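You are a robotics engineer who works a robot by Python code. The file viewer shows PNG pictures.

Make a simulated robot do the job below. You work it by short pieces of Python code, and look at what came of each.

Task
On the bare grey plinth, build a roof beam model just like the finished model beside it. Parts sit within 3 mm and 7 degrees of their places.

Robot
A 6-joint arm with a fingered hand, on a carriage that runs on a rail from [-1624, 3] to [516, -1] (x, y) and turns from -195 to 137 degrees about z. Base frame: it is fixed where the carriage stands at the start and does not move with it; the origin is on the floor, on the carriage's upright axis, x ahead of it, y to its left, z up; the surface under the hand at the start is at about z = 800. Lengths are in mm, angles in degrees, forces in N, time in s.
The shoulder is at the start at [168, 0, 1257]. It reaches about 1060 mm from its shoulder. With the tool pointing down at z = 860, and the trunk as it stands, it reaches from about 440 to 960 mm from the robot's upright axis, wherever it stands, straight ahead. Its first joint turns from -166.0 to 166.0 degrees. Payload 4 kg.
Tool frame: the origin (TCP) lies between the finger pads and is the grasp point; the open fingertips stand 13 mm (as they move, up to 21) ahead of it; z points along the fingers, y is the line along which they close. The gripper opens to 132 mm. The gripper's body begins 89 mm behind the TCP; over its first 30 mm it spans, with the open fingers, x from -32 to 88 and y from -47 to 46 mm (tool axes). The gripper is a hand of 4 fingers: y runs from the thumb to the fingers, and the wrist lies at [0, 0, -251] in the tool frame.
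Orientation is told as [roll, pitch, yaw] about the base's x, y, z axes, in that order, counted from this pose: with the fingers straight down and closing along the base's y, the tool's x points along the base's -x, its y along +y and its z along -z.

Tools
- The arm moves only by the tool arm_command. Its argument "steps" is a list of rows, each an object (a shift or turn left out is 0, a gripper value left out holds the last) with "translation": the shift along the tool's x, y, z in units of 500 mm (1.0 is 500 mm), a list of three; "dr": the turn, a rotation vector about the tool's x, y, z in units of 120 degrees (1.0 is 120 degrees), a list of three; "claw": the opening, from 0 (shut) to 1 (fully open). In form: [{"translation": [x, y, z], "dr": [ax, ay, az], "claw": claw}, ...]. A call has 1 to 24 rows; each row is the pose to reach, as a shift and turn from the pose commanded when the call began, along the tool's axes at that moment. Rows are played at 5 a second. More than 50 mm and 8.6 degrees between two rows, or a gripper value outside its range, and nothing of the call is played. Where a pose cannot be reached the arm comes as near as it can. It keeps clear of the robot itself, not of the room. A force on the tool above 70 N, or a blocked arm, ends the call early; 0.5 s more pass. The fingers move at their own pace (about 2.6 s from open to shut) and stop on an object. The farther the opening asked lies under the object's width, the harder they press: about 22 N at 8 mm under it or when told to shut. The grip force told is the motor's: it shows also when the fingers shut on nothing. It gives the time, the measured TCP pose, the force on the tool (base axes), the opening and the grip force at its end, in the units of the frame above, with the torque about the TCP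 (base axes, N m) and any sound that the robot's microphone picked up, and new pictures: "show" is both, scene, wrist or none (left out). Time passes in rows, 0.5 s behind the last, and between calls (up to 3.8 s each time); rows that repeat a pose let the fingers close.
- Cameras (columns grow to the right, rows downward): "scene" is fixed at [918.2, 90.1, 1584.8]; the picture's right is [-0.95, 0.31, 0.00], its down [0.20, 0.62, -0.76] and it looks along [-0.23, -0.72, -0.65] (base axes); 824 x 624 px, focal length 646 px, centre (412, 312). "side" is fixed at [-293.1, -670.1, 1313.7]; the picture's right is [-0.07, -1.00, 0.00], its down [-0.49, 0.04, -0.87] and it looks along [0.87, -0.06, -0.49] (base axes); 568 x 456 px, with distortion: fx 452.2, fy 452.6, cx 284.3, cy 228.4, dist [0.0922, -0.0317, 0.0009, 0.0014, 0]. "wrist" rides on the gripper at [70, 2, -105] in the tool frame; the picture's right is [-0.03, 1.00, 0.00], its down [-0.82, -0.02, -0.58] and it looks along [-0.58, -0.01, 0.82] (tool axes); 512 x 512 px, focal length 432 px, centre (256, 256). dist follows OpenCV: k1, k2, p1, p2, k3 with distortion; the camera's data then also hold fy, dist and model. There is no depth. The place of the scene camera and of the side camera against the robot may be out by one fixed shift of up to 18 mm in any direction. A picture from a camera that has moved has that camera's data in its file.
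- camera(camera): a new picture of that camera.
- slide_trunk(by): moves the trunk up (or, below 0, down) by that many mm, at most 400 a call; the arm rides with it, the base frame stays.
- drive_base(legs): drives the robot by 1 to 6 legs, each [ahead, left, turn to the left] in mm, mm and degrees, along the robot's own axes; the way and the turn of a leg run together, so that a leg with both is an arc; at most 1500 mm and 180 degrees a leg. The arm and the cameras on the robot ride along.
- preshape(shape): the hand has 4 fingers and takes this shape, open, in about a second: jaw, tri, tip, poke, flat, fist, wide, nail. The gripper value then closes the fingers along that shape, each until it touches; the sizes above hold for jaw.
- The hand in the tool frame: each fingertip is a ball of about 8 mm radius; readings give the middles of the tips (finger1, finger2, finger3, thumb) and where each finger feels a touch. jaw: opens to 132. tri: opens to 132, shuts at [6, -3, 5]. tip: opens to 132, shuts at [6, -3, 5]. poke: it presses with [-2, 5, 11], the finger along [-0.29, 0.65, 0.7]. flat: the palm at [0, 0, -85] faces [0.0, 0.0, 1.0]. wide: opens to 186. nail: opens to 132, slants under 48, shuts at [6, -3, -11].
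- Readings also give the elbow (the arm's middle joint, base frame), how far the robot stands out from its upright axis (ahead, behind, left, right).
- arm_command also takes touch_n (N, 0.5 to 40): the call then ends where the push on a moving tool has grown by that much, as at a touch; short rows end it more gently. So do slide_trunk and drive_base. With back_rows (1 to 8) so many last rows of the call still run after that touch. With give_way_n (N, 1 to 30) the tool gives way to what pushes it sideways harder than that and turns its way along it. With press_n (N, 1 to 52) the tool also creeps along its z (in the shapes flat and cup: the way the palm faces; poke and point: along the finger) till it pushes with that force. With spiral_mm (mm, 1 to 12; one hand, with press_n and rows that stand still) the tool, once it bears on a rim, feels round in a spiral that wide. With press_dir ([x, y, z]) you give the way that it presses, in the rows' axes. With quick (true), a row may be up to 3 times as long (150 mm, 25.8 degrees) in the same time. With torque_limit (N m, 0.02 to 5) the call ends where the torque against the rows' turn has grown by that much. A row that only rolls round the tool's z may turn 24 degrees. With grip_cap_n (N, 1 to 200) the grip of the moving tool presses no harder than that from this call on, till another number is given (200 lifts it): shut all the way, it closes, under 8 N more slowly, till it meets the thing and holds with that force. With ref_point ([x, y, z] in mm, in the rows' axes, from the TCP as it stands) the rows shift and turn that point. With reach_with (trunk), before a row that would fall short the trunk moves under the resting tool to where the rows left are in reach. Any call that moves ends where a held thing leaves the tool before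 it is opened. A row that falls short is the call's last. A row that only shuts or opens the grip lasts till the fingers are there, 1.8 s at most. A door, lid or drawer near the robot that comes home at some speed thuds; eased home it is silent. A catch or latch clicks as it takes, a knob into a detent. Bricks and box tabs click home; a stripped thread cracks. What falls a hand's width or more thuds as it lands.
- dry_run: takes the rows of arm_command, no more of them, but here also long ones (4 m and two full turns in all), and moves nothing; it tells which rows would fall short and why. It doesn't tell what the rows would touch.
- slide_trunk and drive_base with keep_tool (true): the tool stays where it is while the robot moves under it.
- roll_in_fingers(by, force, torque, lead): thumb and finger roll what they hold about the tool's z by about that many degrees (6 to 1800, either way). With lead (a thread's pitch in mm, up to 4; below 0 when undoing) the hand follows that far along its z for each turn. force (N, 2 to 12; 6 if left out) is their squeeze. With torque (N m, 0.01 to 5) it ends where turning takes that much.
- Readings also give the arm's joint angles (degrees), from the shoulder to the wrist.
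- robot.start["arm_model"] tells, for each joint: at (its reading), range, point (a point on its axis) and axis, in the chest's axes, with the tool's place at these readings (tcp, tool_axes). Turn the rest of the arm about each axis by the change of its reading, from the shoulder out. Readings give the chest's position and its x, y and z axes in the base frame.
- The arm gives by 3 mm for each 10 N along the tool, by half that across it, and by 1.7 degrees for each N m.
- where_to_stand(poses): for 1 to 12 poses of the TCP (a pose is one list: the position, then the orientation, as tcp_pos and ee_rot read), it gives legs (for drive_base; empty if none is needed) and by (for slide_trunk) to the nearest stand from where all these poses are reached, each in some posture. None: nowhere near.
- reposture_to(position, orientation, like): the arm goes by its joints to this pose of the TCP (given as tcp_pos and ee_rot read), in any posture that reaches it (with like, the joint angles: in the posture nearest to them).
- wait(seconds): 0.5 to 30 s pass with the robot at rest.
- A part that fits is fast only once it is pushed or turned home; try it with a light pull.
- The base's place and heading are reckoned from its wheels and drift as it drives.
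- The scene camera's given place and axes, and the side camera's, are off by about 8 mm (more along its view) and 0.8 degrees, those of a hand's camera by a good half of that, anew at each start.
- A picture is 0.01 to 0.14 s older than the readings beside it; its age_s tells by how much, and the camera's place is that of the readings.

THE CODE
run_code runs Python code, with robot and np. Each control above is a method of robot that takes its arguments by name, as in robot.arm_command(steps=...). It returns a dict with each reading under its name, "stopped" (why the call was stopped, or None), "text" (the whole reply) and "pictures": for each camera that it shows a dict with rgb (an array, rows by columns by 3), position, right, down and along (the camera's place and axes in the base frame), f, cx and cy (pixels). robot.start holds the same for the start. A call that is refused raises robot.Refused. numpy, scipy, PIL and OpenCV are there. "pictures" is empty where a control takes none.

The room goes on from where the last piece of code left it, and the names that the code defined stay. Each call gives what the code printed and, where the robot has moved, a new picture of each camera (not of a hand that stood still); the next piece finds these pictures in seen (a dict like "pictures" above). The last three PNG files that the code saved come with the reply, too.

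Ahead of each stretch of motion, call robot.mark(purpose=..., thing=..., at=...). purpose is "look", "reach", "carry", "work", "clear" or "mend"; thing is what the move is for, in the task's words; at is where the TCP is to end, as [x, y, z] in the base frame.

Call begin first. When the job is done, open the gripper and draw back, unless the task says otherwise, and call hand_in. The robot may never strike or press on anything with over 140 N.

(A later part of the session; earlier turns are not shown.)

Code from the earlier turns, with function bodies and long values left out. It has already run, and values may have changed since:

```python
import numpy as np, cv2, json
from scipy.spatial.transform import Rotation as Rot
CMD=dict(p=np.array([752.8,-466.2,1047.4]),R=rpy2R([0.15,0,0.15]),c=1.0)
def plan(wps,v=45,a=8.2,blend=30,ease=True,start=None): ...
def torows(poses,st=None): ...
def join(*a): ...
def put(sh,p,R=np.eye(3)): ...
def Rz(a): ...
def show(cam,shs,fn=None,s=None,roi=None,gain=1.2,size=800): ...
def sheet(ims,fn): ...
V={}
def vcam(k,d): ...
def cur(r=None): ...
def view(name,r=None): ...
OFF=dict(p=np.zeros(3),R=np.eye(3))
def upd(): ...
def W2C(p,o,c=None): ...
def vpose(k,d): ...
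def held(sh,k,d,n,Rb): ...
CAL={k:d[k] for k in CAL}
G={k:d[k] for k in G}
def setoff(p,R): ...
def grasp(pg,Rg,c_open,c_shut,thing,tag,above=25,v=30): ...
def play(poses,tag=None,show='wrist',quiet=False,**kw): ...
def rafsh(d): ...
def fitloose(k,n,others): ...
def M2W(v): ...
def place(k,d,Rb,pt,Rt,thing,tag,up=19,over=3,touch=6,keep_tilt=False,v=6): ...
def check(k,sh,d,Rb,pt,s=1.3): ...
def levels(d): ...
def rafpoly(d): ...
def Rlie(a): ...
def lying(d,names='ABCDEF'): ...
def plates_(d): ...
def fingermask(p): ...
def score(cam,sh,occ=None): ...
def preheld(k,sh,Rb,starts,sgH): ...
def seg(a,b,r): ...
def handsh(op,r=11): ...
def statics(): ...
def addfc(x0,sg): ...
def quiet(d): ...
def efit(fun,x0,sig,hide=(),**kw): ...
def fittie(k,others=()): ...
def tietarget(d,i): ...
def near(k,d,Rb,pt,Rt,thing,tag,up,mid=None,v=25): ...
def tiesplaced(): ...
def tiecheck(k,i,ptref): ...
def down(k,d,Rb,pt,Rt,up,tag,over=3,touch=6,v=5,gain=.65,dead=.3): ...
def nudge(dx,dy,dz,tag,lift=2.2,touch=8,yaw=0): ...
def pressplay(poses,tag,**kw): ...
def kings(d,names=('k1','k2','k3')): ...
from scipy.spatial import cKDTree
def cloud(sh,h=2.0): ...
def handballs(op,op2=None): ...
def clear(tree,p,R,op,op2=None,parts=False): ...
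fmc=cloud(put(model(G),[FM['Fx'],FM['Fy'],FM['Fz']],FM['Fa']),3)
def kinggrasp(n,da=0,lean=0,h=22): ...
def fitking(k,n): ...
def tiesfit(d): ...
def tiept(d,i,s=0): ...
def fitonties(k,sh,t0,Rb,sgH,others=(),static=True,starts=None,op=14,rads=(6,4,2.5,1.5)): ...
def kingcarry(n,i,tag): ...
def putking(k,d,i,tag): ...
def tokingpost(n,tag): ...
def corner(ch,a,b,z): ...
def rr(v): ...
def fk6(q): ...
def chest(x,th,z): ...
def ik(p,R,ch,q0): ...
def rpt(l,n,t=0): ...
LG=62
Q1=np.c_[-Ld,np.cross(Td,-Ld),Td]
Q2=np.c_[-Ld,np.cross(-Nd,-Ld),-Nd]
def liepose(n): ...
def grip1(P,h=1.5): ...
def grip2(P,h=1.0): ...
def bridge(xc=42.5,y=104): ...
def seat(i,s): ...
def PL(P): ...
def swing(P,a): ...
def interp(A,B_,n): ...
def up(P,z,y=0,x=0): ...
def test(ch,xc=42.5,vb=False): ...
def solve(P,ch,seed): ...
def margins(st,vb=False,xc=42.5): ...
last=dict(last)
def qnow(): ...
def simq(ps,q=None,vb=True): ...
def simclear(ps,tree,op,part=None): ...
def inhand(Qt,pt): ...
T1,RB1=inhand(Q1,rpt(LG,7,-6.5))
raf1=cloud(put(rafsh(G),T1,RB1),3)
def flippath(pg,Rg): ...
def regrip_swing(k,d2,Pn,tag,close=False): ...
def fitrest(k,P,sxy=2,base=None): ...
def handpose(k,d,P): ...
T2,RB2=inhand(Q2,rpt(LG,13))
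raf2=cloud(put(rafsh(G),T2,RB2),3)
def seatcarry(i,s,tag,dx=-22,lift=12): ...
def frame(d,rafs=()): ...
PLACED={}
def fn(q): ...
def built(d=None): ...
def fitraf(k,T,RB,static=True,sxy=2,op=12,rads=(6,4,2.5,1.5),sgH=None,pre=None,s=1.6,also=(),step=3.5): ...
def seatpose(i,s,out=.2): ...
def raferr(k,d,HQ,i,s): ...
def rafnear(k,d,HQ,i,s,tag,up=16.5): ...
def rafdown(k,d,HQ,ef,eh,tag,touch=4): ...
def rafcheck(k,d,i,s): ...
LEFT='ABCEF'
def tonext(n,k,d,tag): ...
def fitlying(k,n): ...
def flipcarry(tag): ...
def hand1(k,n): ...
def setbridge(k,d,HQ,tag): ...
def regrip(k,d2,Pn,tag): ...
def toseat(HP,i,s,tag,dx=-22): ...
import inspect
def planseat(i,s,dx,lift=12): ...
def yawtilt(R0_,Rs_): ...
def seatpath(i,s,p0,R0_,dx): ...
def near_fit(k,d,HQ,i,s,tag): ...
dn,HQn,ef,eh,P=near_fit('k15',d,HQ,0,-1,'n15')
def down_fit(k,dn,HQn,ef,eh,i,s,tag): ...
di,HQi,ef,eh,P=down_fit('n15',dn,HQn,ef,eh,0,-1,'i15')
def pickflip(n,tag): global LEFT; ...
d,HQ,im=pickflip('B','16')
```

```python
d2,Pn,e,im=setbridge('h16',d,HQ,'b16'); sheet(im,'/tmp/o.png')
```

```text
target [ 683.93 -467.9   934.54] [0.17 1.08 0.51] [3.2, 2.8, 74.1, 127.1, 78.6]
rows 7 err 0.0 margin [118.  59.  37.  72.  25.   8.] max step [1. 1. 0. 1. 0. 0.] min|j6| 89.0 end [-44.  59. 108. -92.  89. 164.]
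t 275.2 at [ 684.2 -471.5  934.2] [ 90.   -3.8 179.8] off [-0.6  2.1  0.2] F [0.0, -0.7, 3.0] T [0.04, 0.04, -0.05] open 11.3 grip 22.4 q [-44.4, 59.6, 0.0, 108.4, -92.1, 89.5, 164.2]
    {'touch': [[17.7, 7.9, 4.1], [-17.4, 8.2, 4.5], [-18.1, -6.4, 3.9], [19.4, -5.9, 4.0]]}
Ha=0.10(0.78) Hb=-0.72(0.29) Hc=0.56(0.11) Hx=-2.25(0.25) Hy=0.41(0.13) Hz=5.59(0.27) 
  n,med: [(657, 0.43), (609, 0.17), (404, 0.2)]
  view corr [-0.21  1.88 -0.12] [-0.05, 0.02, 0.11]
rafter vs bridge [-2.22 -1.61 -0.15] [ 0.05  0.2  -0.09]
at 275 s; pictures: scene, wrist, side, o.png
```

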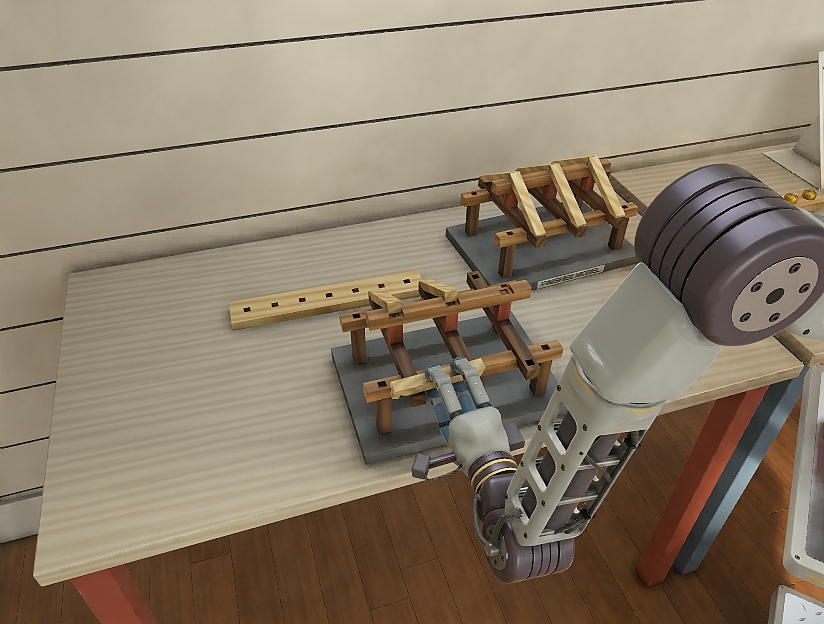

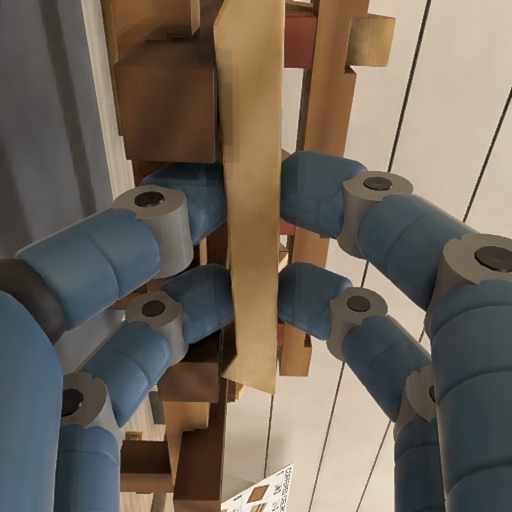

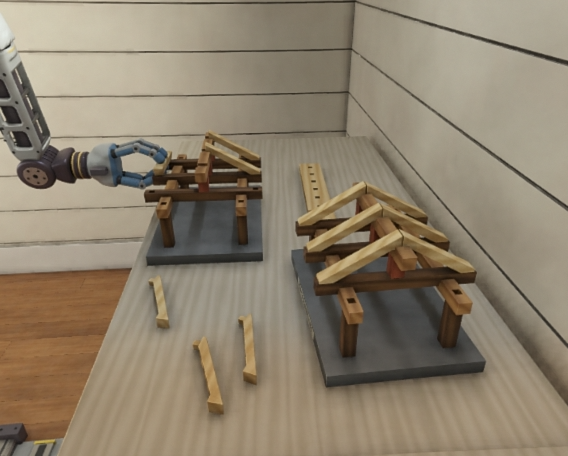

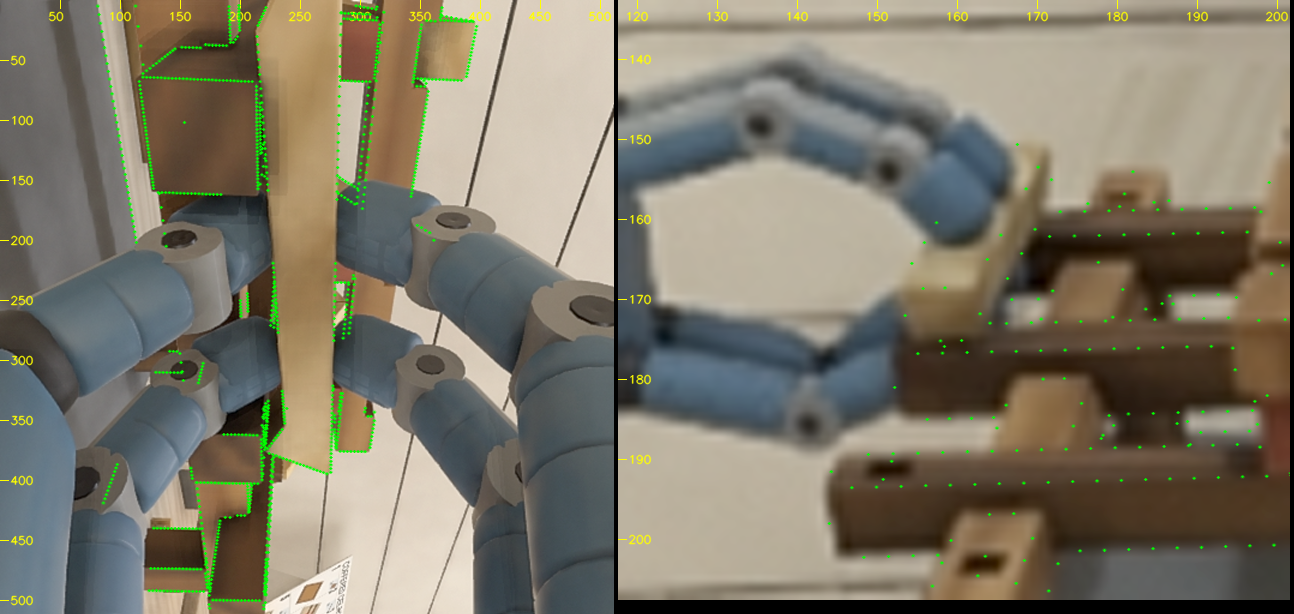

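```python
HP,im=regrip('b16',d2,Pn,'16'); sheet([im],'/tmp/o.png')
```

```text
rows 15 err 0.0 margin [120.  58.  35.  72.  26.   8.] max step [ 3.  4.  3. 12.  7. 13.] min|j6| 41.0 end [-18.  37.  97.  -2.  49.  63.]
clear 3.9
t 279.6 at [ 683.7 -476.   940.1] [ -0.1  -3.4 179. ] off [ 0.9  3.1 -1.2] F [-0.3, 0.0, -0.1] T [-0.01, -0.01, -0.02] open 39.0 grip 0.0 q [-18.6, 37.4, 0.0, 97.2, -2.1, 48.4, 64.1]
Ax=-4.00(0.73) Ay=-0.50(0.16) Az=0.20(0.28) Aa=0.08(0.84) Ab=0.24(0.46) Ac=0.27(0.18)
  n,med: [(599, 0.26)]
  view corr [-0.76  0.93 -0.  ]
tool - grip2 [ 4.84  0.6  -0.89]
Traceback (most recent call last):
  File "code109", line 1, in <module>
    HP,im=regrip('b16',d2,Pn,'16'); sheet([im],'/tmp/o.png')
          ~~~~~~^^^^^^^^^^^^^^^^^^
AssertionError: [ 4.84  0.6  -0.89]
at 280 s; pictures: scene, wrist, side
```

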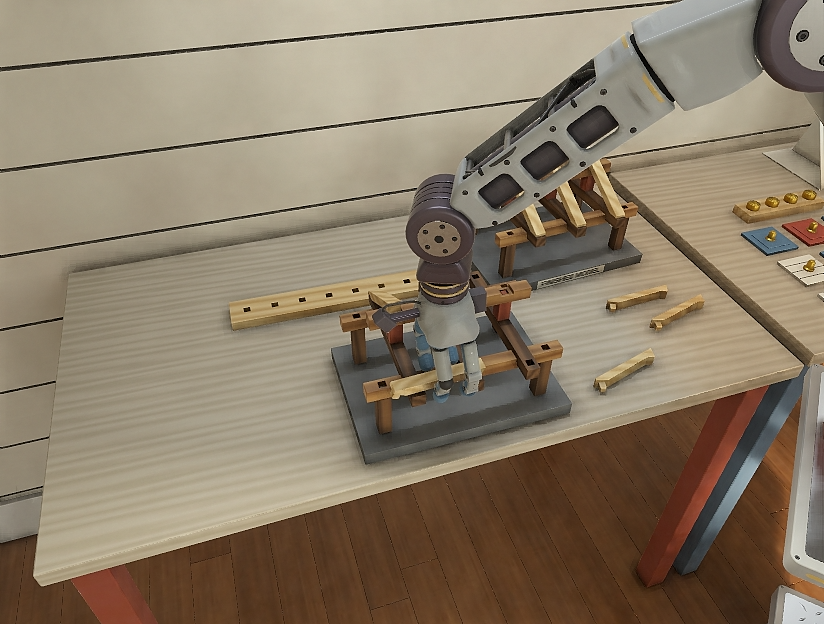

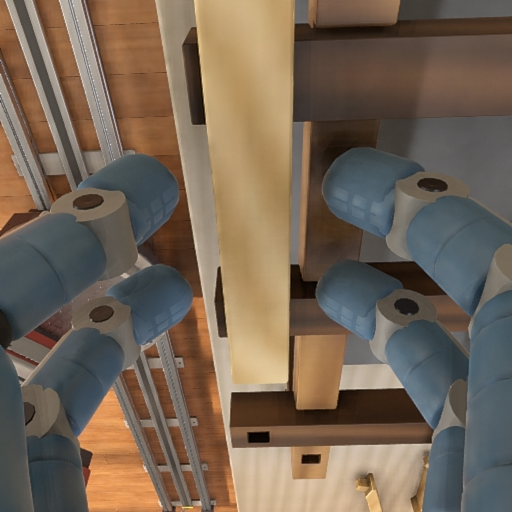

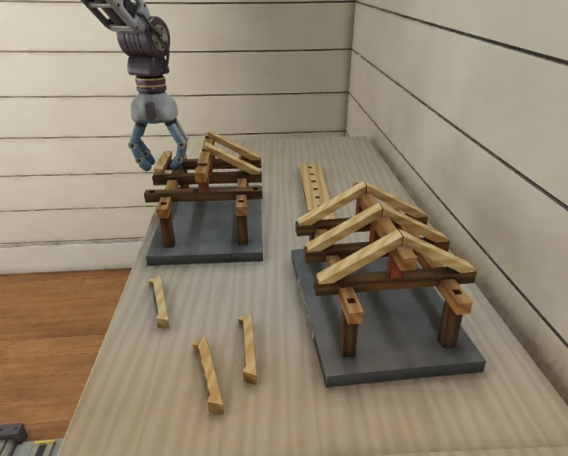

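```python
c=Pn[0]+Pn[1]@rpt(LG,7); Rn=Rz(np.degrees(Rot.from_matrix(Pn[1]@bridge()[1].T).as_rotvec()[2]))@bridge()[1]; c[2]=(bridge()[0]+bridge()[1]@rpt(LG,7))[2]; Pn2=(c-Rn@rpt(LG,7),Rn)
d3,Pm,im=fitrest('s16',Pn2)
P2=(Pn2[0]+[1.5,0,0],Pn2[1])
d3b,Pmb,imb=fitrest('s16',P2)
print(vpose('s16',d3)[0]-grip2(Pm)[0],vpose('s16',d3b)[0]-grip2(Pmb)[0])
cw=vcam('s16',d3)
ims=[show(cw,join(built(),put(rafsh(G),*Q_)),roi=(200,330,330,420),s=5,gain=1.2) for Q_ in (Pn2,Pm)]
sheet(ims,'/tmp/o.png')
```

```text
Ax=-4.00(0.73) Ay=-0.50(0.16) Az=0.20(0.28) Aa=0.08(0.84) Ab=0.24(0.46) Ac=0.27(0.18)
  n,med: [(599, 0.26)]
  view corr [-0.76  0.93 -0.  ]
Ax=-5.28(0.73) Ay=-0.50(0.16) Az=0.24(0.28) Aa=0.08(0.85) Ab=0.34(0.46) Ac=0.26(0.17)
  n,med: [(599, 0.26)]
  view corr [-0.76  0.94 -0.02]
[ 4.84  0.6  -0.89] [ 4.61  0.6  -0.95]
at 280 s; pictures: o.png
```

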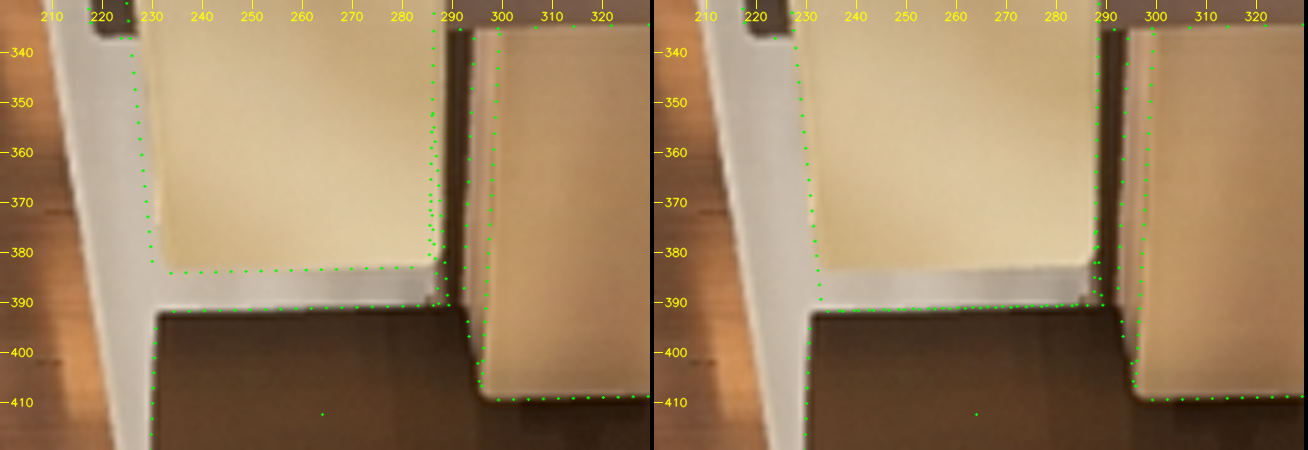

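```python
exec(inspect.getsource(fitrest).replace("def fitrest(k,P,sxy=2,base=None):","def fitrest(k,P,sxy=2,base=None,rads=(4,2.5,1.5),sA=1.):").replace("rads=(9,6,4,2.5,1.5))","rads=rads)").replace("Ax=2,","Ax=sA,"))
def restpose(Pn):
    c=Pn[0]+Pn[1]@rpt(LG,7); Rn=Rz(np.degrees(Rot.from_matrix(Pn[1]@bridge()[1].T).as_rotvec()[2]))@bridge()[1]; c[2]=(bridge()[0]+bridge()[1]@rpt(LG,7))[2]; return (c-Rn@rpt(LG,7),Rn)
def rswing(k,d2,Pn,tag):
    p,R=vpose(k,d2); setoff(p,R); Pn=restpose(Pn)
    if not last['stopped']: OFF['p'][2]-=.6
    pg,Rg=grip2(Pn); robot.mark(purpose='reach',thing='rafter',at=pg.round(1).tolist())
    s0=swing(Pn,0); dp_=p-s0[0]; dr=Rot.from_matrix(R@s0[1].T).as_rotvec()
    ps=[(CMD['p']+[0,0,.5],CMD['R'],.3)]; w=np.r_[.5,np.ones(10),.8,.45,.2]; A=np.cumsum(w)/w.sum(); tr=cKDTree(np.vstack([cloud(built(),2.5),cloud(put(rafsh(G),*Pn),2)])); cl=[]
    for a in A:
        sp,sR=swing(Pn,a); f=np.clip(1-a/.8,0,1); fx=np.clip((.9-a)/.5,0,1); P_=(sp+dp_*[fx,f,f],Rot.from_rotvec(dr*f).as_matrix()@sR); cl.append(min(clear(tr,*P_,40))); ps.append(W2C(*P_,.3))
    ps[-1]=W2C(pg,Rg,.3); simq(ps); print('clear',min(cl)); assert min(cl)>2.5
    r=play(ps,'s'+tag); view('s'+tag); return Pn
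def rfit(Pn,tag):
    d0,_,_=fitrest('s'+tag,Pn,rads=(8,5,3,2),sA=.05)
    global CAL
    d3,Pm,im=fitrest('s'+tag,Pn); e=vpose('s'+tag,d3)[0]-grip2(Pm)[0]; print('tool - grip2',e,' view corr (wide)',vpose('s'+tag,d0)[0]-V['s'+tag][1])
    return d3,Pm,e,im
def rclose(d3,Pm,e,tag):
    assert np.abs(e).max()<3.5,e
    HS=handpose('s'+tag,d3,Pm); setoff(*vpose('s'+tag,d3)); cor=np.array([0,-e[1]*.7 if abs(e[1])>1.2 else 0,-e[2] if abs(e[2])>1 else 0])
    pc=CMD['p']+cor; r=play(([(pc,CMD['R'],.24)] if np.abs(cor).max()>0 else [])+[(pc,CMD['R'],.03)],'c'+tag); view('c'+tag)
    HS['Hz']+=cor[2]-.7; HS['Hb']-=.6
    HP=preheld('c'+tag,put(rafsh(G),-rpt(LG,7)),RB2,[(HS['Hx'],y,HS['Hz'],0,HS['Hb'],c_) for y in(-1,.5,2) for c_ in(-1.2,.5)],dict(Hx=.6,Hy=1.5,Hz=.8,Ha=.5,Hb=1,Hc=1.5))
    print('before',{a:round(float(v),2) for a,v in HS.items()},'\nheld',{a:round(float(v),2) for a,v in HP.items()})
    d,HQ,im=fitraf('c'+tag,T2,RB2,pre=HP,op=19,sgH=dict(Hx=.6,Hz=.8,Hb=1.2,Ha=1),rads=(4,2.5,1.5),s=1.2); sheet(im,'/tmp/o.png')
    return {a:v for a,v in d.items() if a[0]=='H'}
d3,Pm,e,im=rfit(Pn2,'16')
HP=rclose(d3,Pm,e,'16')
```

```text
Ax=0.00(0.05) Ay=-0.56(0.16) Az=0.05(0.24) Aa=0.01(0.93) Ab=-0.09(0.31) Ac=0.28(0.16)
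  n,med: [(609, 0.26)]
  view corr [-0.76  0.93  0.06]
Ax=0.02(0.61) Ay=-0.35(0.17) Az=-0.00(0.28) Aa=-0.01(0.94) Ab=0.04(0.44) Ac=0.70(0.20)
  n,med: [(588, 0.26)]
  view corr [-0.76  0.93  0.1 ]
tool - grip2 [ 0.84  0.43 -0.59]  view corr (wide) [-0.76  0.93  0.06]
t 281.1 at [ 683.4 -476.1  940.4] [  0.   -3.4 179. ] off [ 0.6  3.1 -0.9] F [-0.2, 0.2, -0.2] T [0.02, 0.01, 0.01] open 16.8 grip 21.5 q [-18.6, 37.3, 0.0, 97.3, -2.2, 48.4, 64.3]
    {'mean force': [0.16, 0.02, 0.3], 'touch': [[18.0, 9.6, 5.3], [-17.9, 9.6, 3.8], [-17.6, -9.6, 4.9], [18.9, -9.8, 4.3]]}
before {'Hx': -0.84, 'Hy': 0.45, 'Hz': 4.76, 'Ha': -0.11, 'Hb': -0.33, 'Hc': -0.83} 
held {'Hx': -1.18, 'Hy': -0.48, 'Hz': 3.94, 'Ha': -0.02, 'Hb': -1.06, 'Hc': -0.55}
Ha=0.14(0.81) Hb=-1.10(0.32) Hc=-0.53(0.13) Hx=-1.21(0.41) Hy=-0.52(0.13) Hz=3.99(0.28) 
  n,med: [(515, 0.21), (640, 0.16), (571, 0.21)]
  view corr [-0.75  1.07 -0.17] [-0.07, 0.05, 0.0]
at 281 s; pictures: scene, wrist, side, o.png
```

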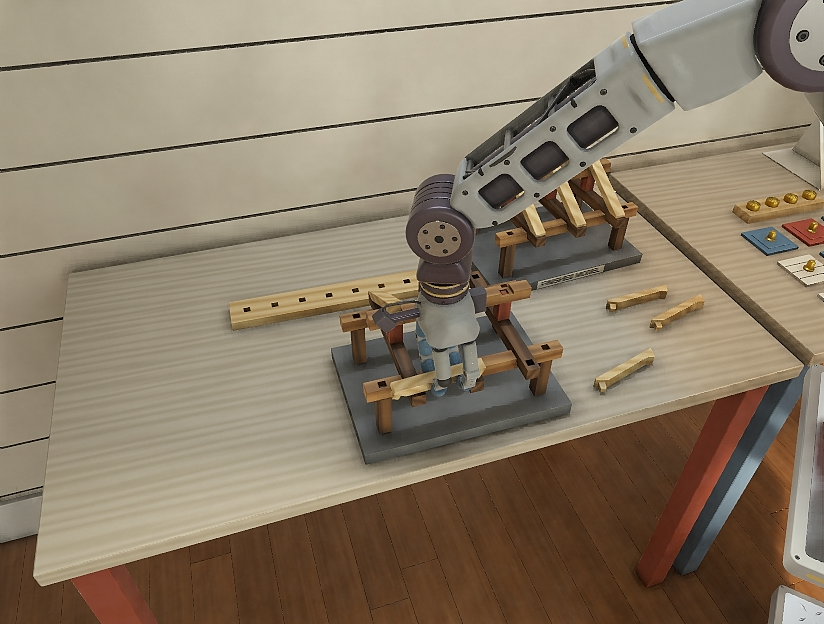

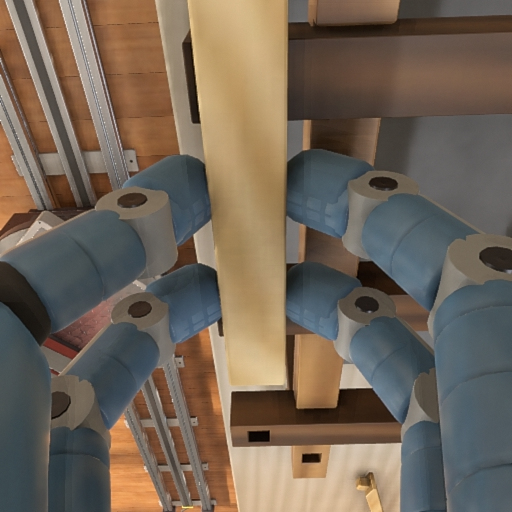

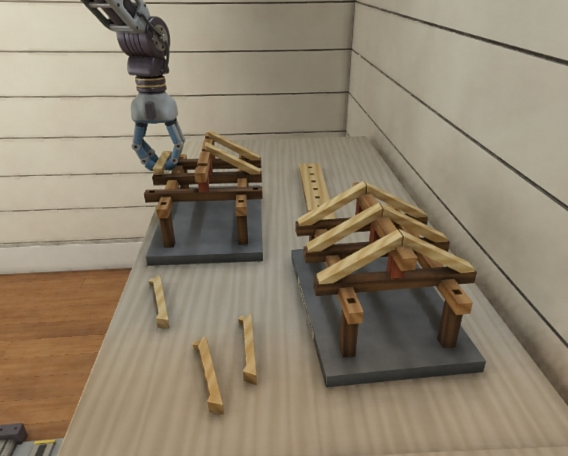

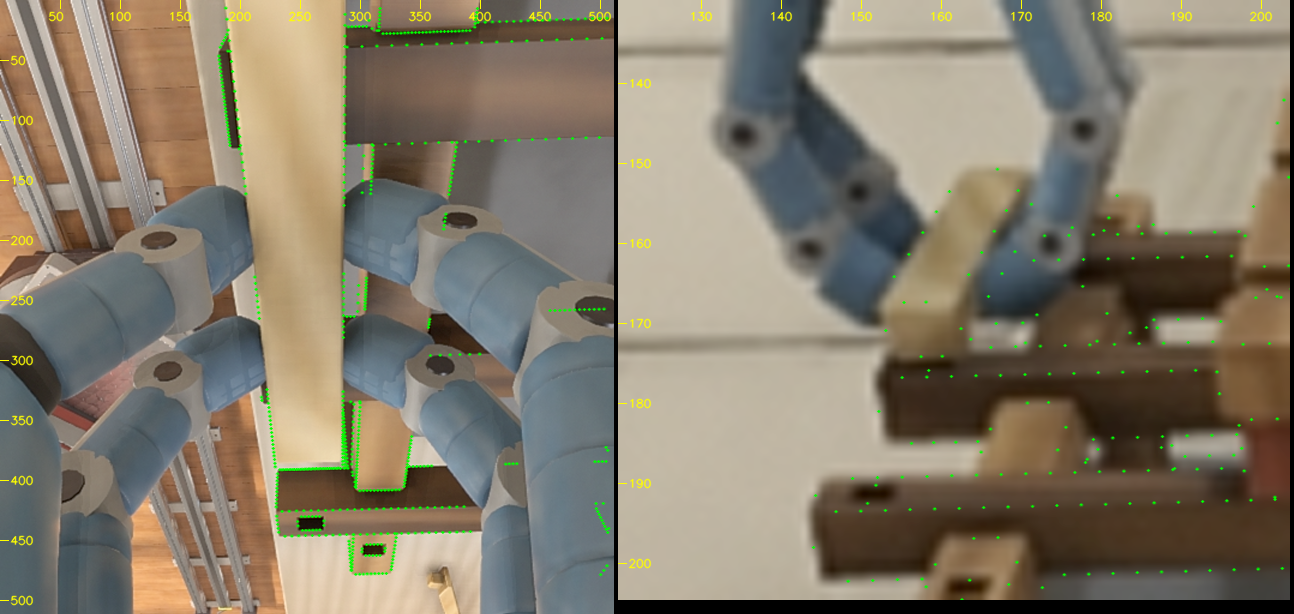

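```python
HS=handpose('s16',d3,Pm); pre={**HP,'Hx':HS['Hx'],'Hz':HS['Hz']-.4,'Hb':HS['Hb']-.3}
d,HQ,im=fitraf('c16',T2,RB2,pre=pre,op=19,sgH=dict(Hx=.6,Hz=.8,Hb=1.2,Ha=1),rads=(2.5,2,1.5),s=1.2)
HP={a:v for a,v in d.items() if a[0]=='H'}
cw=vcam('c16',d); z1=show(cw,held(put(rafsh(G),-rpt(LG,7)),'c16',d,'H',RB2),roi=(200,330,330,420),s=4,gain=1.2)
ps,hv=planseat(-1,-1,15); cl=cloud(built(),3); tr=cKDTree(cl)
print([float(round(tr.query(raf2@R_.T+p_)[0].min(),1)) for p_,R_,c_ in ps])
sheet([z1],'/tmp/o.png')
```

```text
Ha=0.25(0.90) Hb=-0.00(0.32) Hc=-0.49(0.13) Hx=-0.77(0.39) Hy=-0.55(0.14) Hz=4.98(0.28) 
  n,med: [(519, 0.23), (639, 0.15), (571, 0.2)]
  view corr [-0.75  1.07 -0.15] [-0.07, 0.05, 0.0]
[12.9, 26.0, 52.1, 46.6, 32.5, 27.4, 25.2, 28.9, 41.0, 46.3, 51.5, 56.4, 57.1, 32.1, 15.6]
at 281 s; pictures: o.png
```

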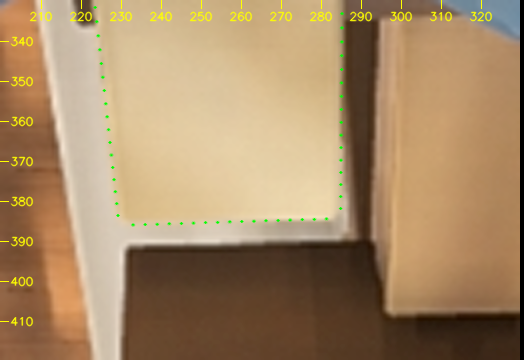

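```python
def toseat(HP,i,s,tag,dx=-22):
    seatcarry(i,s,'k'+tag,dx)
    d,HQ,im=fitraf('k'+tag,T2,RB2,pre=HP,op=19,sgH=dict(Hx=.6,Hz=.7,Hb=1.,Ha=.8),rads=(5,3.5,2.5,1.5),s=1.2); sheet(im,'/tmp/o.png'); return d,HQ
d,HQ=toseat(HP,-1,-1,'16',dx=15)
```

```text
rows 15 err 0.0 margin [145.  72.  50. 147.  29.  52.] max step [3. 3. 3. 3. 5. 6.] min|j6| 48.0 end [  9.  46.  76.  17.  84. 120.]
clear [ 23.1  36.6  78.5 136.1 104.1]  part 15.6
t 284.6 at [ 568.5 -624.2  995.9] [ -0.  -30.   89.4] off [-0.3  3.   0.4] F [0.1, -0.7, -0.3] T [0.04, 0.03, -0.01] open 16.2 grip 21.5 q [8.3, 45.9, 0.0, 76.4, 17.0, 83.2, 119.6]
    {'touch': [[17.1, 10.3, 4.3], [-18.7, 10.1, 3.7], [-17.4, -9.3, 4.0], [17.9, -9.9, 5.4]]}
off hover [-0.4  -1.09  1.49]
Ha=0.16(0.74) Hb=-0.32(0.39) Hc=-0.21(0.14) Hx=-0.66(0.43) Hy=-0.41(0.13) Hz=5.01(0.30) 
  n,med: [(635, 0.37), (964, 0.15), (520, 0.23)]
  view corr [-0.5   1.11  0.48] [-0.12, -0.01, 0.04]
at 285 s; pictures: scene, wrist, side, o.png
```

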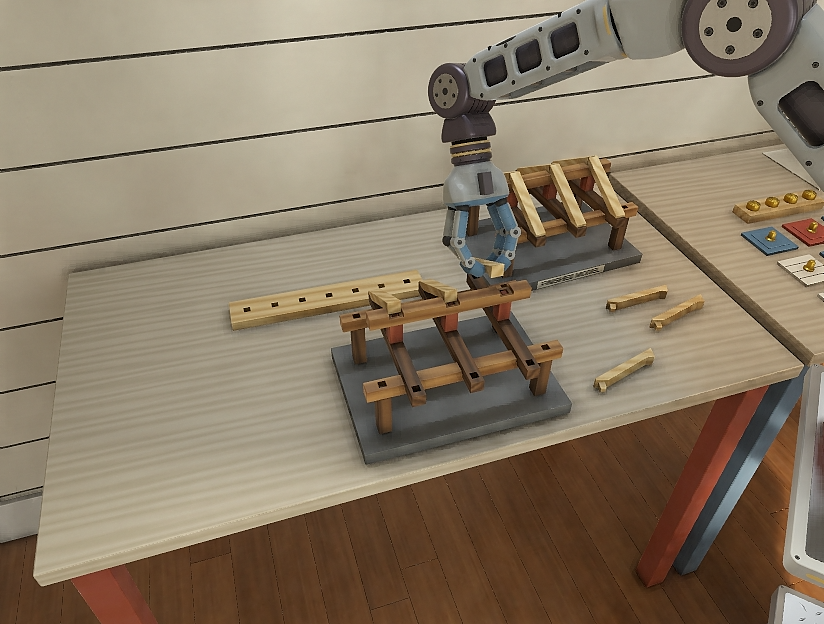

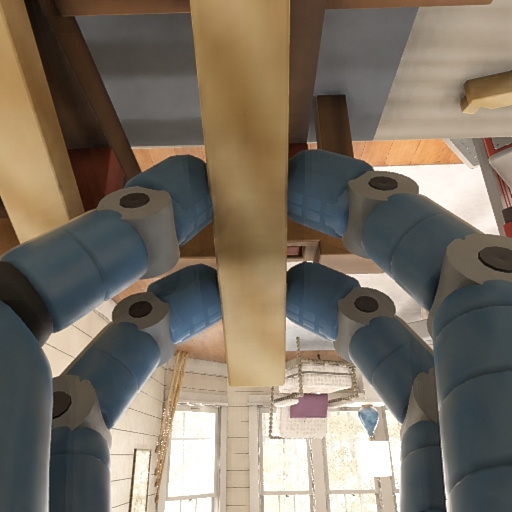

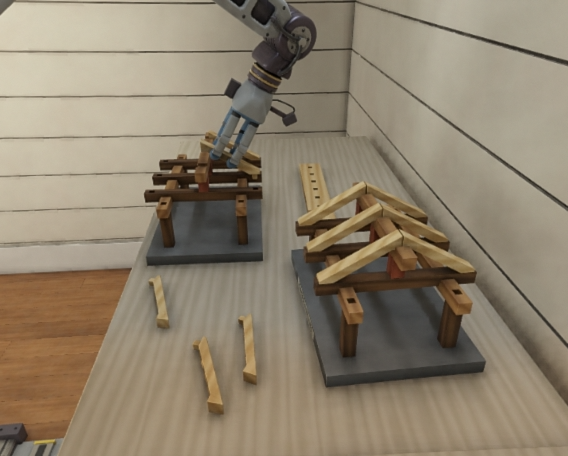

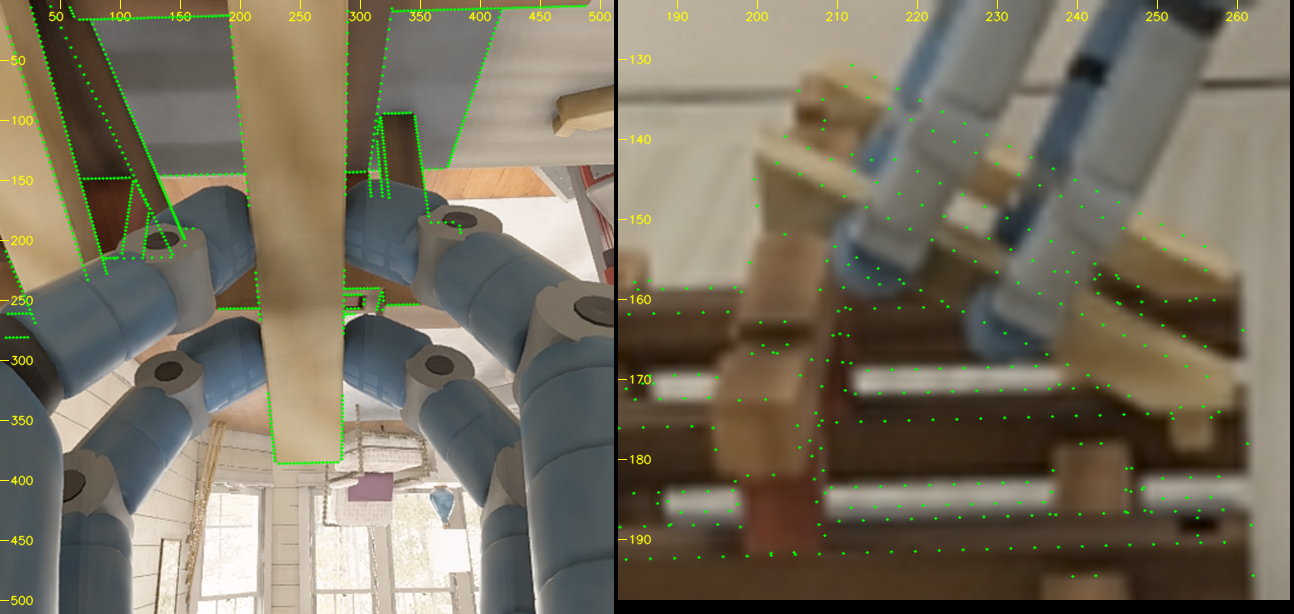

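```python
dn,HQn,ef,eh,P=near_fit('k16',d,HQ,-1,-1,'n16')
if max(np.abs(ef[:2]).max(),np.abs(eh[:2]).max())<1.6 and abs(ef[0]-eh[0])<.7:
    di,HQi,ef,eh,P=down_fit('n16',dn,HQn,ef,eh,-1,-1,'i16')
```

```text
t 285.9 at [ 554.2 -625.1  982.6] [ -0. -30.  89.] off [-0.1  2.5  0.7] F [-0.4, -0.6, -1.1] T [-0.01, -0.03, 0.01] open 16.6 grip 22.0 q [9.4, 45.7, 0.0, 78.9, 16.8, 81.1, 118.4]
    {'touch': [[17.5, 10.3, 5.4], [-18.3, 10.6, 3.4], [-17.5, -9.6, 4.2], [19.0, -9.9, 5.1]]}
Ha=0.15(0.47) Hb=-0.53(0.27) Hc=-0.25(0.12) Hx=-0.75(0.31) Hy=-0.36(0.11) Hz=4.95(0.21) 
  n,med: [(551, 0.32), (963, 0.16), (493, 0.22)]
  view corr [-0.53  0.65  1.  ] [-0.14, -0.07, -0.04]
foot err [ 0.08 -0.83 17.31] head err [ 0.35 -0.97 17.59] rot [ 0.16 -0.36 -0.34]
correct [0.  0.6]
STOPPED: touch in row 6 of 6
t 287.8 at [ 553.9 -623.9  965.5] [ -0.  -29.9  89. ] off [-0.3  3.1  1.7] F [0.0, -0.6, 2.2] T [-0.08, 0.0, -0.01] open 16.9 grip 21.4 q [9.4, 46.8, 0.0, 79.7, 16.8, 79.2, 117.9]
    {'touch': [[18.0, 10.0, 5.5], [-17.3, 9.6, 4.3], [-17.9, -10.4, 4.0], [18.8, -9.9, 5.3]], 'stopped in row 6': "the force on the tool changed by as much as was asked; the commanded pose now lies on the row's line, as far along as the tool got"}
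Ha=0.15(0.66) Hb=-0.29(0.36) Hc=-0.12(0.16) Hx=-0.65(0.38) Hy=-0.27(0.12) Hz=4.80(0.27) 
  n,med: [(633, 0.28), (941, 0.16), (466, 0.21)]
  view corr [-0.95  0.7   0.59] [-0.19, -0.12, -0.11]
foot err [-0.87 -0.02  0.28] head err [-0.28  0.17 -0.09] rot [-0.22 -0.31 -0.51]
at 288 s; pictures: scene, wrist, side, o.png
```

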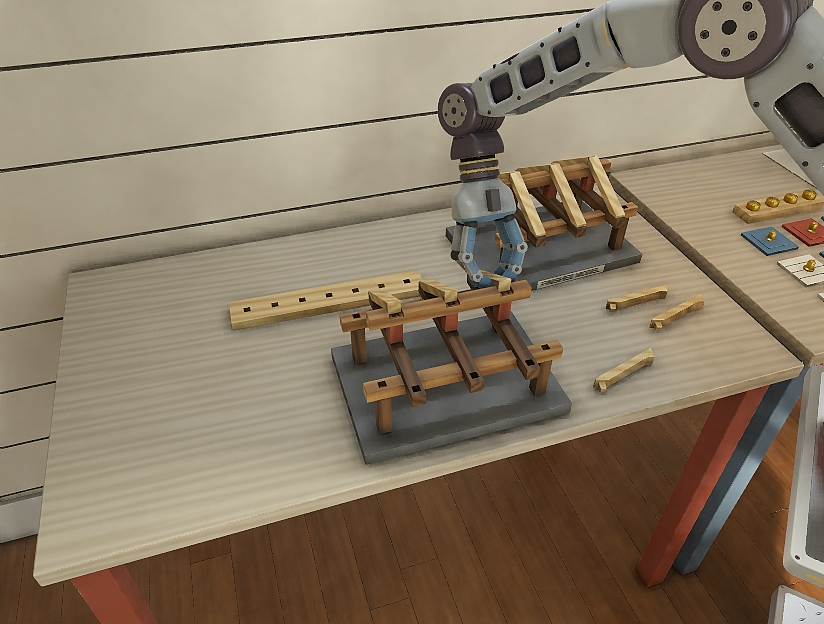

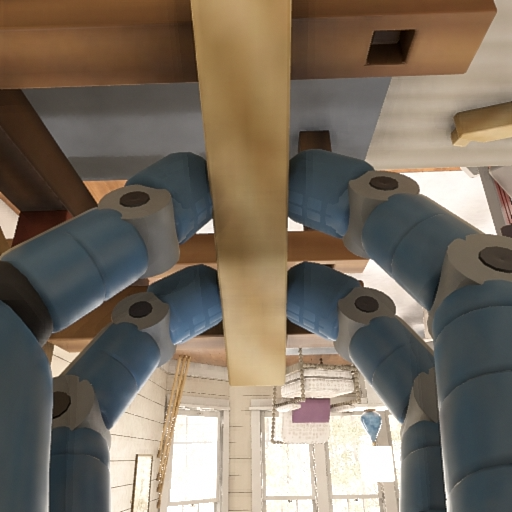

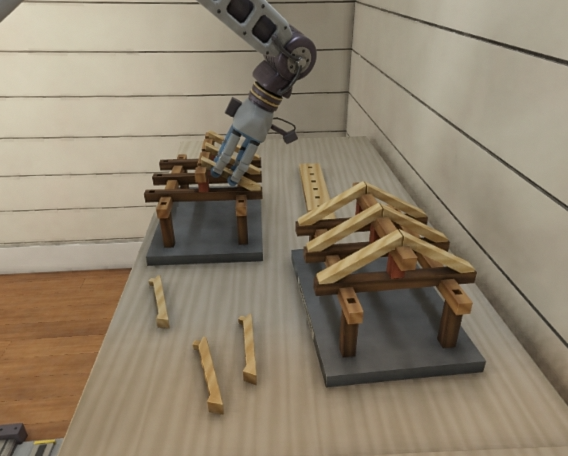

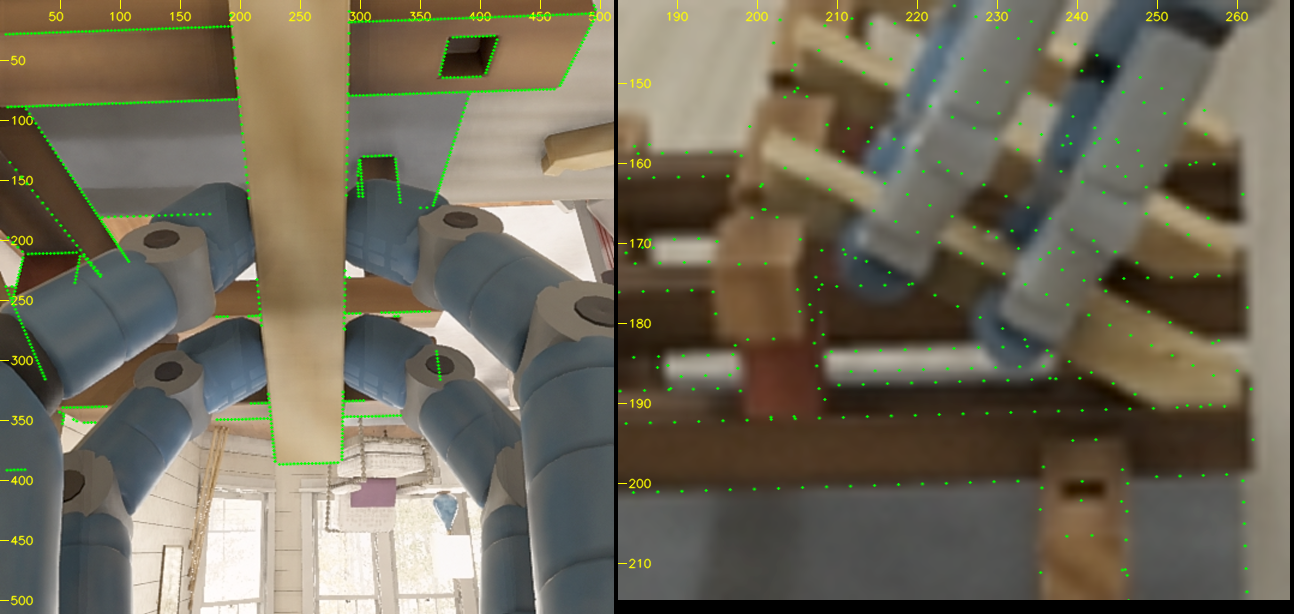

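```python
PLACED[(-1,-1)]=seatpose(-1,-1)
print(Q1,Q2)
tr=cKDTree(cloud(built(),1.5))
P=seat(-1,1)
for l in (54,58,62,66,70,74):
    p=P[0]+P[1]@rpt(l,7,-6.5); R=P[1]@Q1
    print(l,p.round(0),R[:,2].round(2),[clear(tr,p,R,op) for op in (14,20)])
print({k:round(float(v),1) for k,v in G.items()})
```

```text
[[-0.86 -0.5   0.  ]
 [-0.    0.    1.  ]
 [-0.5   0.86  0.  ]] [[-0.86  0.    0.5 ]
 [-0.    1.   -0.  ]
 [-0.5  -0.   -0.86]]
54 [ 549. -525.  958.] [ 1.   -0.01  0.  ] [[-4.5, -1.8, 25.7, 81.6, 42.2], [-6.3, -1.7, 25.7, 81.6, 42.2]]
58 [ 549. -528.  960.] [ 1.   -0.01  0.  ] [[-3.1, -1.6, 27.0, 82.7, 41.0], [-4.9, -1.7, 27.0, 82.7, 41.0]]
62 [ 549. -532.  962.] [ 1.   -0.01  0.  ] [[-2.0, -1.1, 28.5, 83.9, 40.1], [-3.4, -1.7, 28.5, 83.9, 40.1]]
66 [ 549. -535.  964.] [ 1.   -0.01  0.  ] [[-5.0, -1.7, 30.4, 85.2, 39.4], [-6.0, -1.7, 30.4, 85.2, 39.4]]
70 [ 549. -538.  966.] [ 1.   -0.01  0.  ] [[-7.8, -1.7, 32.6, 86.6, 39.0], [-8.4, -1.7, 32.6, 86.6, 39.0]]
74 [ 549. -542.  968.] [ 1.   -0.01  0.  ] [[-8.3, -3.2, 35.0, 88.1, 38.9], [-8.1, -1.7, 35.0, 88.1, 38.9]]
{'PL': 329.7, 'PW': 229.9, 'PT': 21.2, 'HX': 125.0, 'HY': 75.1, 'HW': 10.9, 'Px': 639.6, 'Py': -577.0, 'Pz': 821.6, 'Pa': -0.8, 'pw': 19.4, 'ph': 74.4, 'tl': 13.5, 'tw': 9.7, 'RL': 359.1, 'RW': 59.5, 'RT': 18.1, 'RS': 50.0, 'Rx': 773.7, 'Ry': -837.2, 'Rz': 818.4, 'Ra': -1.9, 'ch': 1.3, 'cl': 2.7, 'aL': 299.2, 'ah': 19.3, 'aw': 19.7, 'an': 21.3, 'ad': 6.2, 's1': 85.0, 's0': 0.0, 's2': 85.0, 'MW': 10.8, 'bL': 235.4, 'bh': 19.2, 'bw': 19.9, 'bn': 21.2, 'bd': 5.7, 'bm': 104.0, 'cL': 249.5, 'chh': 19.3, 'cw': 19.8, 'cn': 20.8, 'cd': 6.0, 'TZ': 800.5, 'kw': 19.4, 'kh': 33.4, 'ktl': 13.3, 'kbl': 12.8, 'sl': 28.0, 'f0': 9.9, 'f1': 9.7, 'rl': 102.9, 'sh': 48.3, 'z0': 4.7, 'rw': 19.7, 'rtl': 13.0, 'se': 11.8, 'ap':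 69.7, 'f2': 10.1, 'kg': 0.9}
at 288 s; pictures: none, as the robot has not moved
```

```python
im=tonext('A','i16',di,'v17'); sheet([im],'/tmp/o.png'); print(LEFT,grip1(liepose('A'))[0],cur()[0])
```

```text
rows 19 err 0.0 margin [147.  71.   7. 147.  30.  54.] max step [3. 5. 7. 2. 9. 8.] min|j6| 14.0 end [ 17.  27. 140.   1.  14.  10.]
clear [ 18.5  32.9 109.5 145.8  84.2] 
t 293.2 at [ 338.2 -513.8  865.4] [  -0.7   -0.2 -164.8] off [-0.5  0.8  0.9] F [0.3, 0.0, 0.4] T [-0.02, -0.01, 0.02] open 27.2 grip 0.1 q [16.9, 27.0, 0.0, 139.6, -0.3, 14.1, 11.3]
TZ=800.46(0.39) A_x=406.39(0.35) A_y=-490.82(0.21) A_a=-195.07(0.14)
  n,med: [(155, 0.19)]
  was [np.float64(404.8), np.float64(-490.4), np.float64(-195.1)]
AEF [ 338.99 -511.23  816.84] [ 338.17 -513.79  865.42]
at 293 s; pictures: scene, wrist, side, o.png
```

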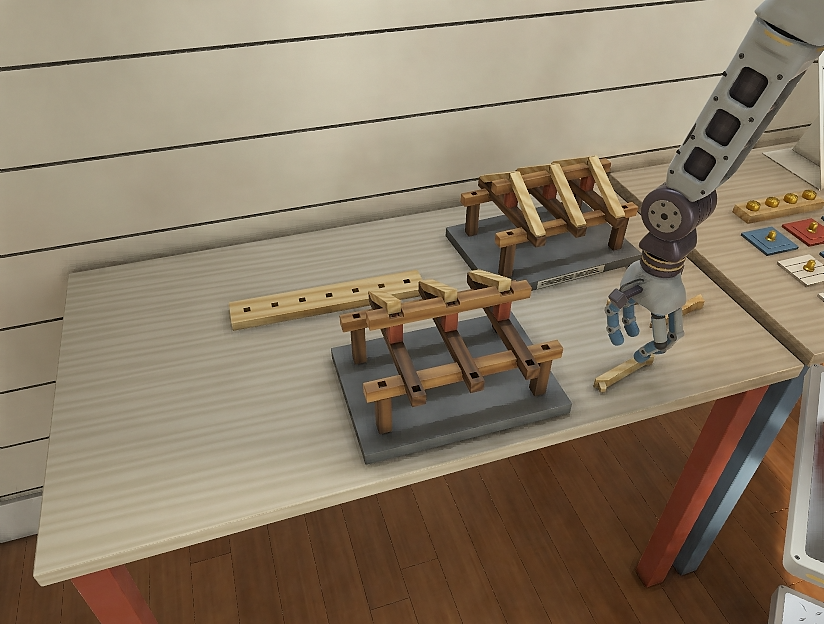

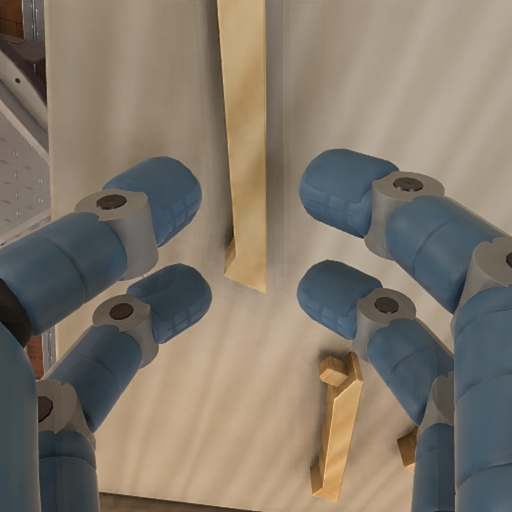

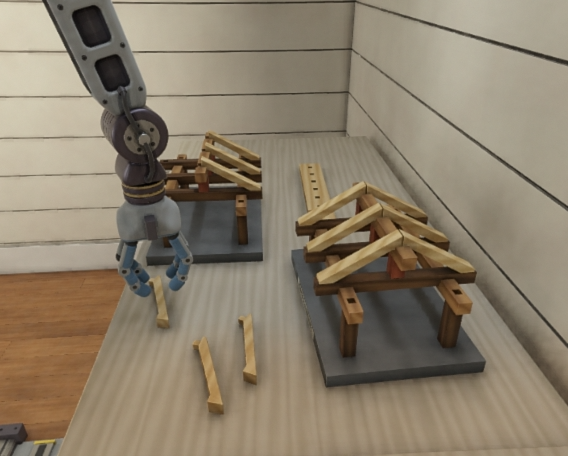

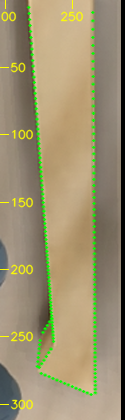

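```python
def preflip(n):
    pg,Rg=grip1(liepose(n)); pg=pg-[0,0,.8]
    ps=plan([W2C(pg+[0,0,25],Rg,.2),W2C(pg,Rg,.2)],v=26,blend=15); n0=len(ps)
    ps+=plan([W2C(pg+[0,0,12],Rg,0)],v=12,ease=False,start=dict(p=ps[-1][0],R=ps[-1][1],c=0))
    w=[W2C(a,b) for a,b in flippath(pg,Rg)]; ps+=plan(w,start=dict(p=ps[-1][0],R=ps[-1][1],c=0),blend=70,a=7.8)
    Q=simq(ps); tr=cKDTree(np.vstack([cloud(built(),3),fmc])); simclear(ps[n0+1:],tr,14,raf1); print(robot.dry_run(steps=torows(ps))['text'][:400]); return Q
Q_=preflip('A'); print(np.round(Q_,0) if Q_ is not None else None)
```

```text
rows 23 err 0.0 margin [119.  62.   7.  73.  26.  10.] max step [ 8.  6.  4. 17.  7. 23.] min|j6| 6.0 end [-45.  56. 110. -91.  89. 162.]
clear [  8.5   8.   78.2 126.7  64.6]  part 28.0
every row is in reach
fingertips at the last pose, as now bent (base frame): [[704.0, -466.0, 984.0], [668.0, -466.0, 986.0], [666.0, -465.0, 944.0], [702.0, -466.0, 942.0]]
[[ 17.  27. 140.  -0.  14.  11.]
 [ 17.  29. 139.   1.  12.  10.]
 [ 17.  32. 139.   1.  10.  10.]
 [ 17.  35. 139.   1.   7.  10.]
 [ 17.  36. 139.   1.   6.  10.]
 [ 17.  35. 139.   1.   7.  10.]
 [ 17.  34. 139.   1.   8.  10.]
 [ 16.  30. 139.   1.  12.  11.]
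 [ 15.  23. 139.   1.  19.  12.]
 [ 12.  18. 138.  -2.  24.  23.]
 [  8.  13. 136.  -4.  29.  36.]
 [  2.  11. 135. -12.  29.  52.]
 [ -7.  11. 136. -28.  27.  74.]
 [-15.  13. 135. -45.  28.  97.]
 [-22.  16. 133. -58.  33. 115.]
 [-29.  19. 131. -66.  39. 128.]
 [-33.  23. 129. -73.  46. 138.]
 [-37.  28. 128. -78.  52. 146.]
 [-40.  32. 125. -82.  59. 151.]
 [-42.  37. 122. -84.  67. 155.]
 [-44.  43. 119. -86.  74. 158.]
 [-45.  48. 115. -88.  81. 160.]
 [-45.  53. 112. -90.  87. 162.]
 [-45.  56. 110. -91.  89. 162.]]
at 293 s; pictures: scene, wrist, side
```

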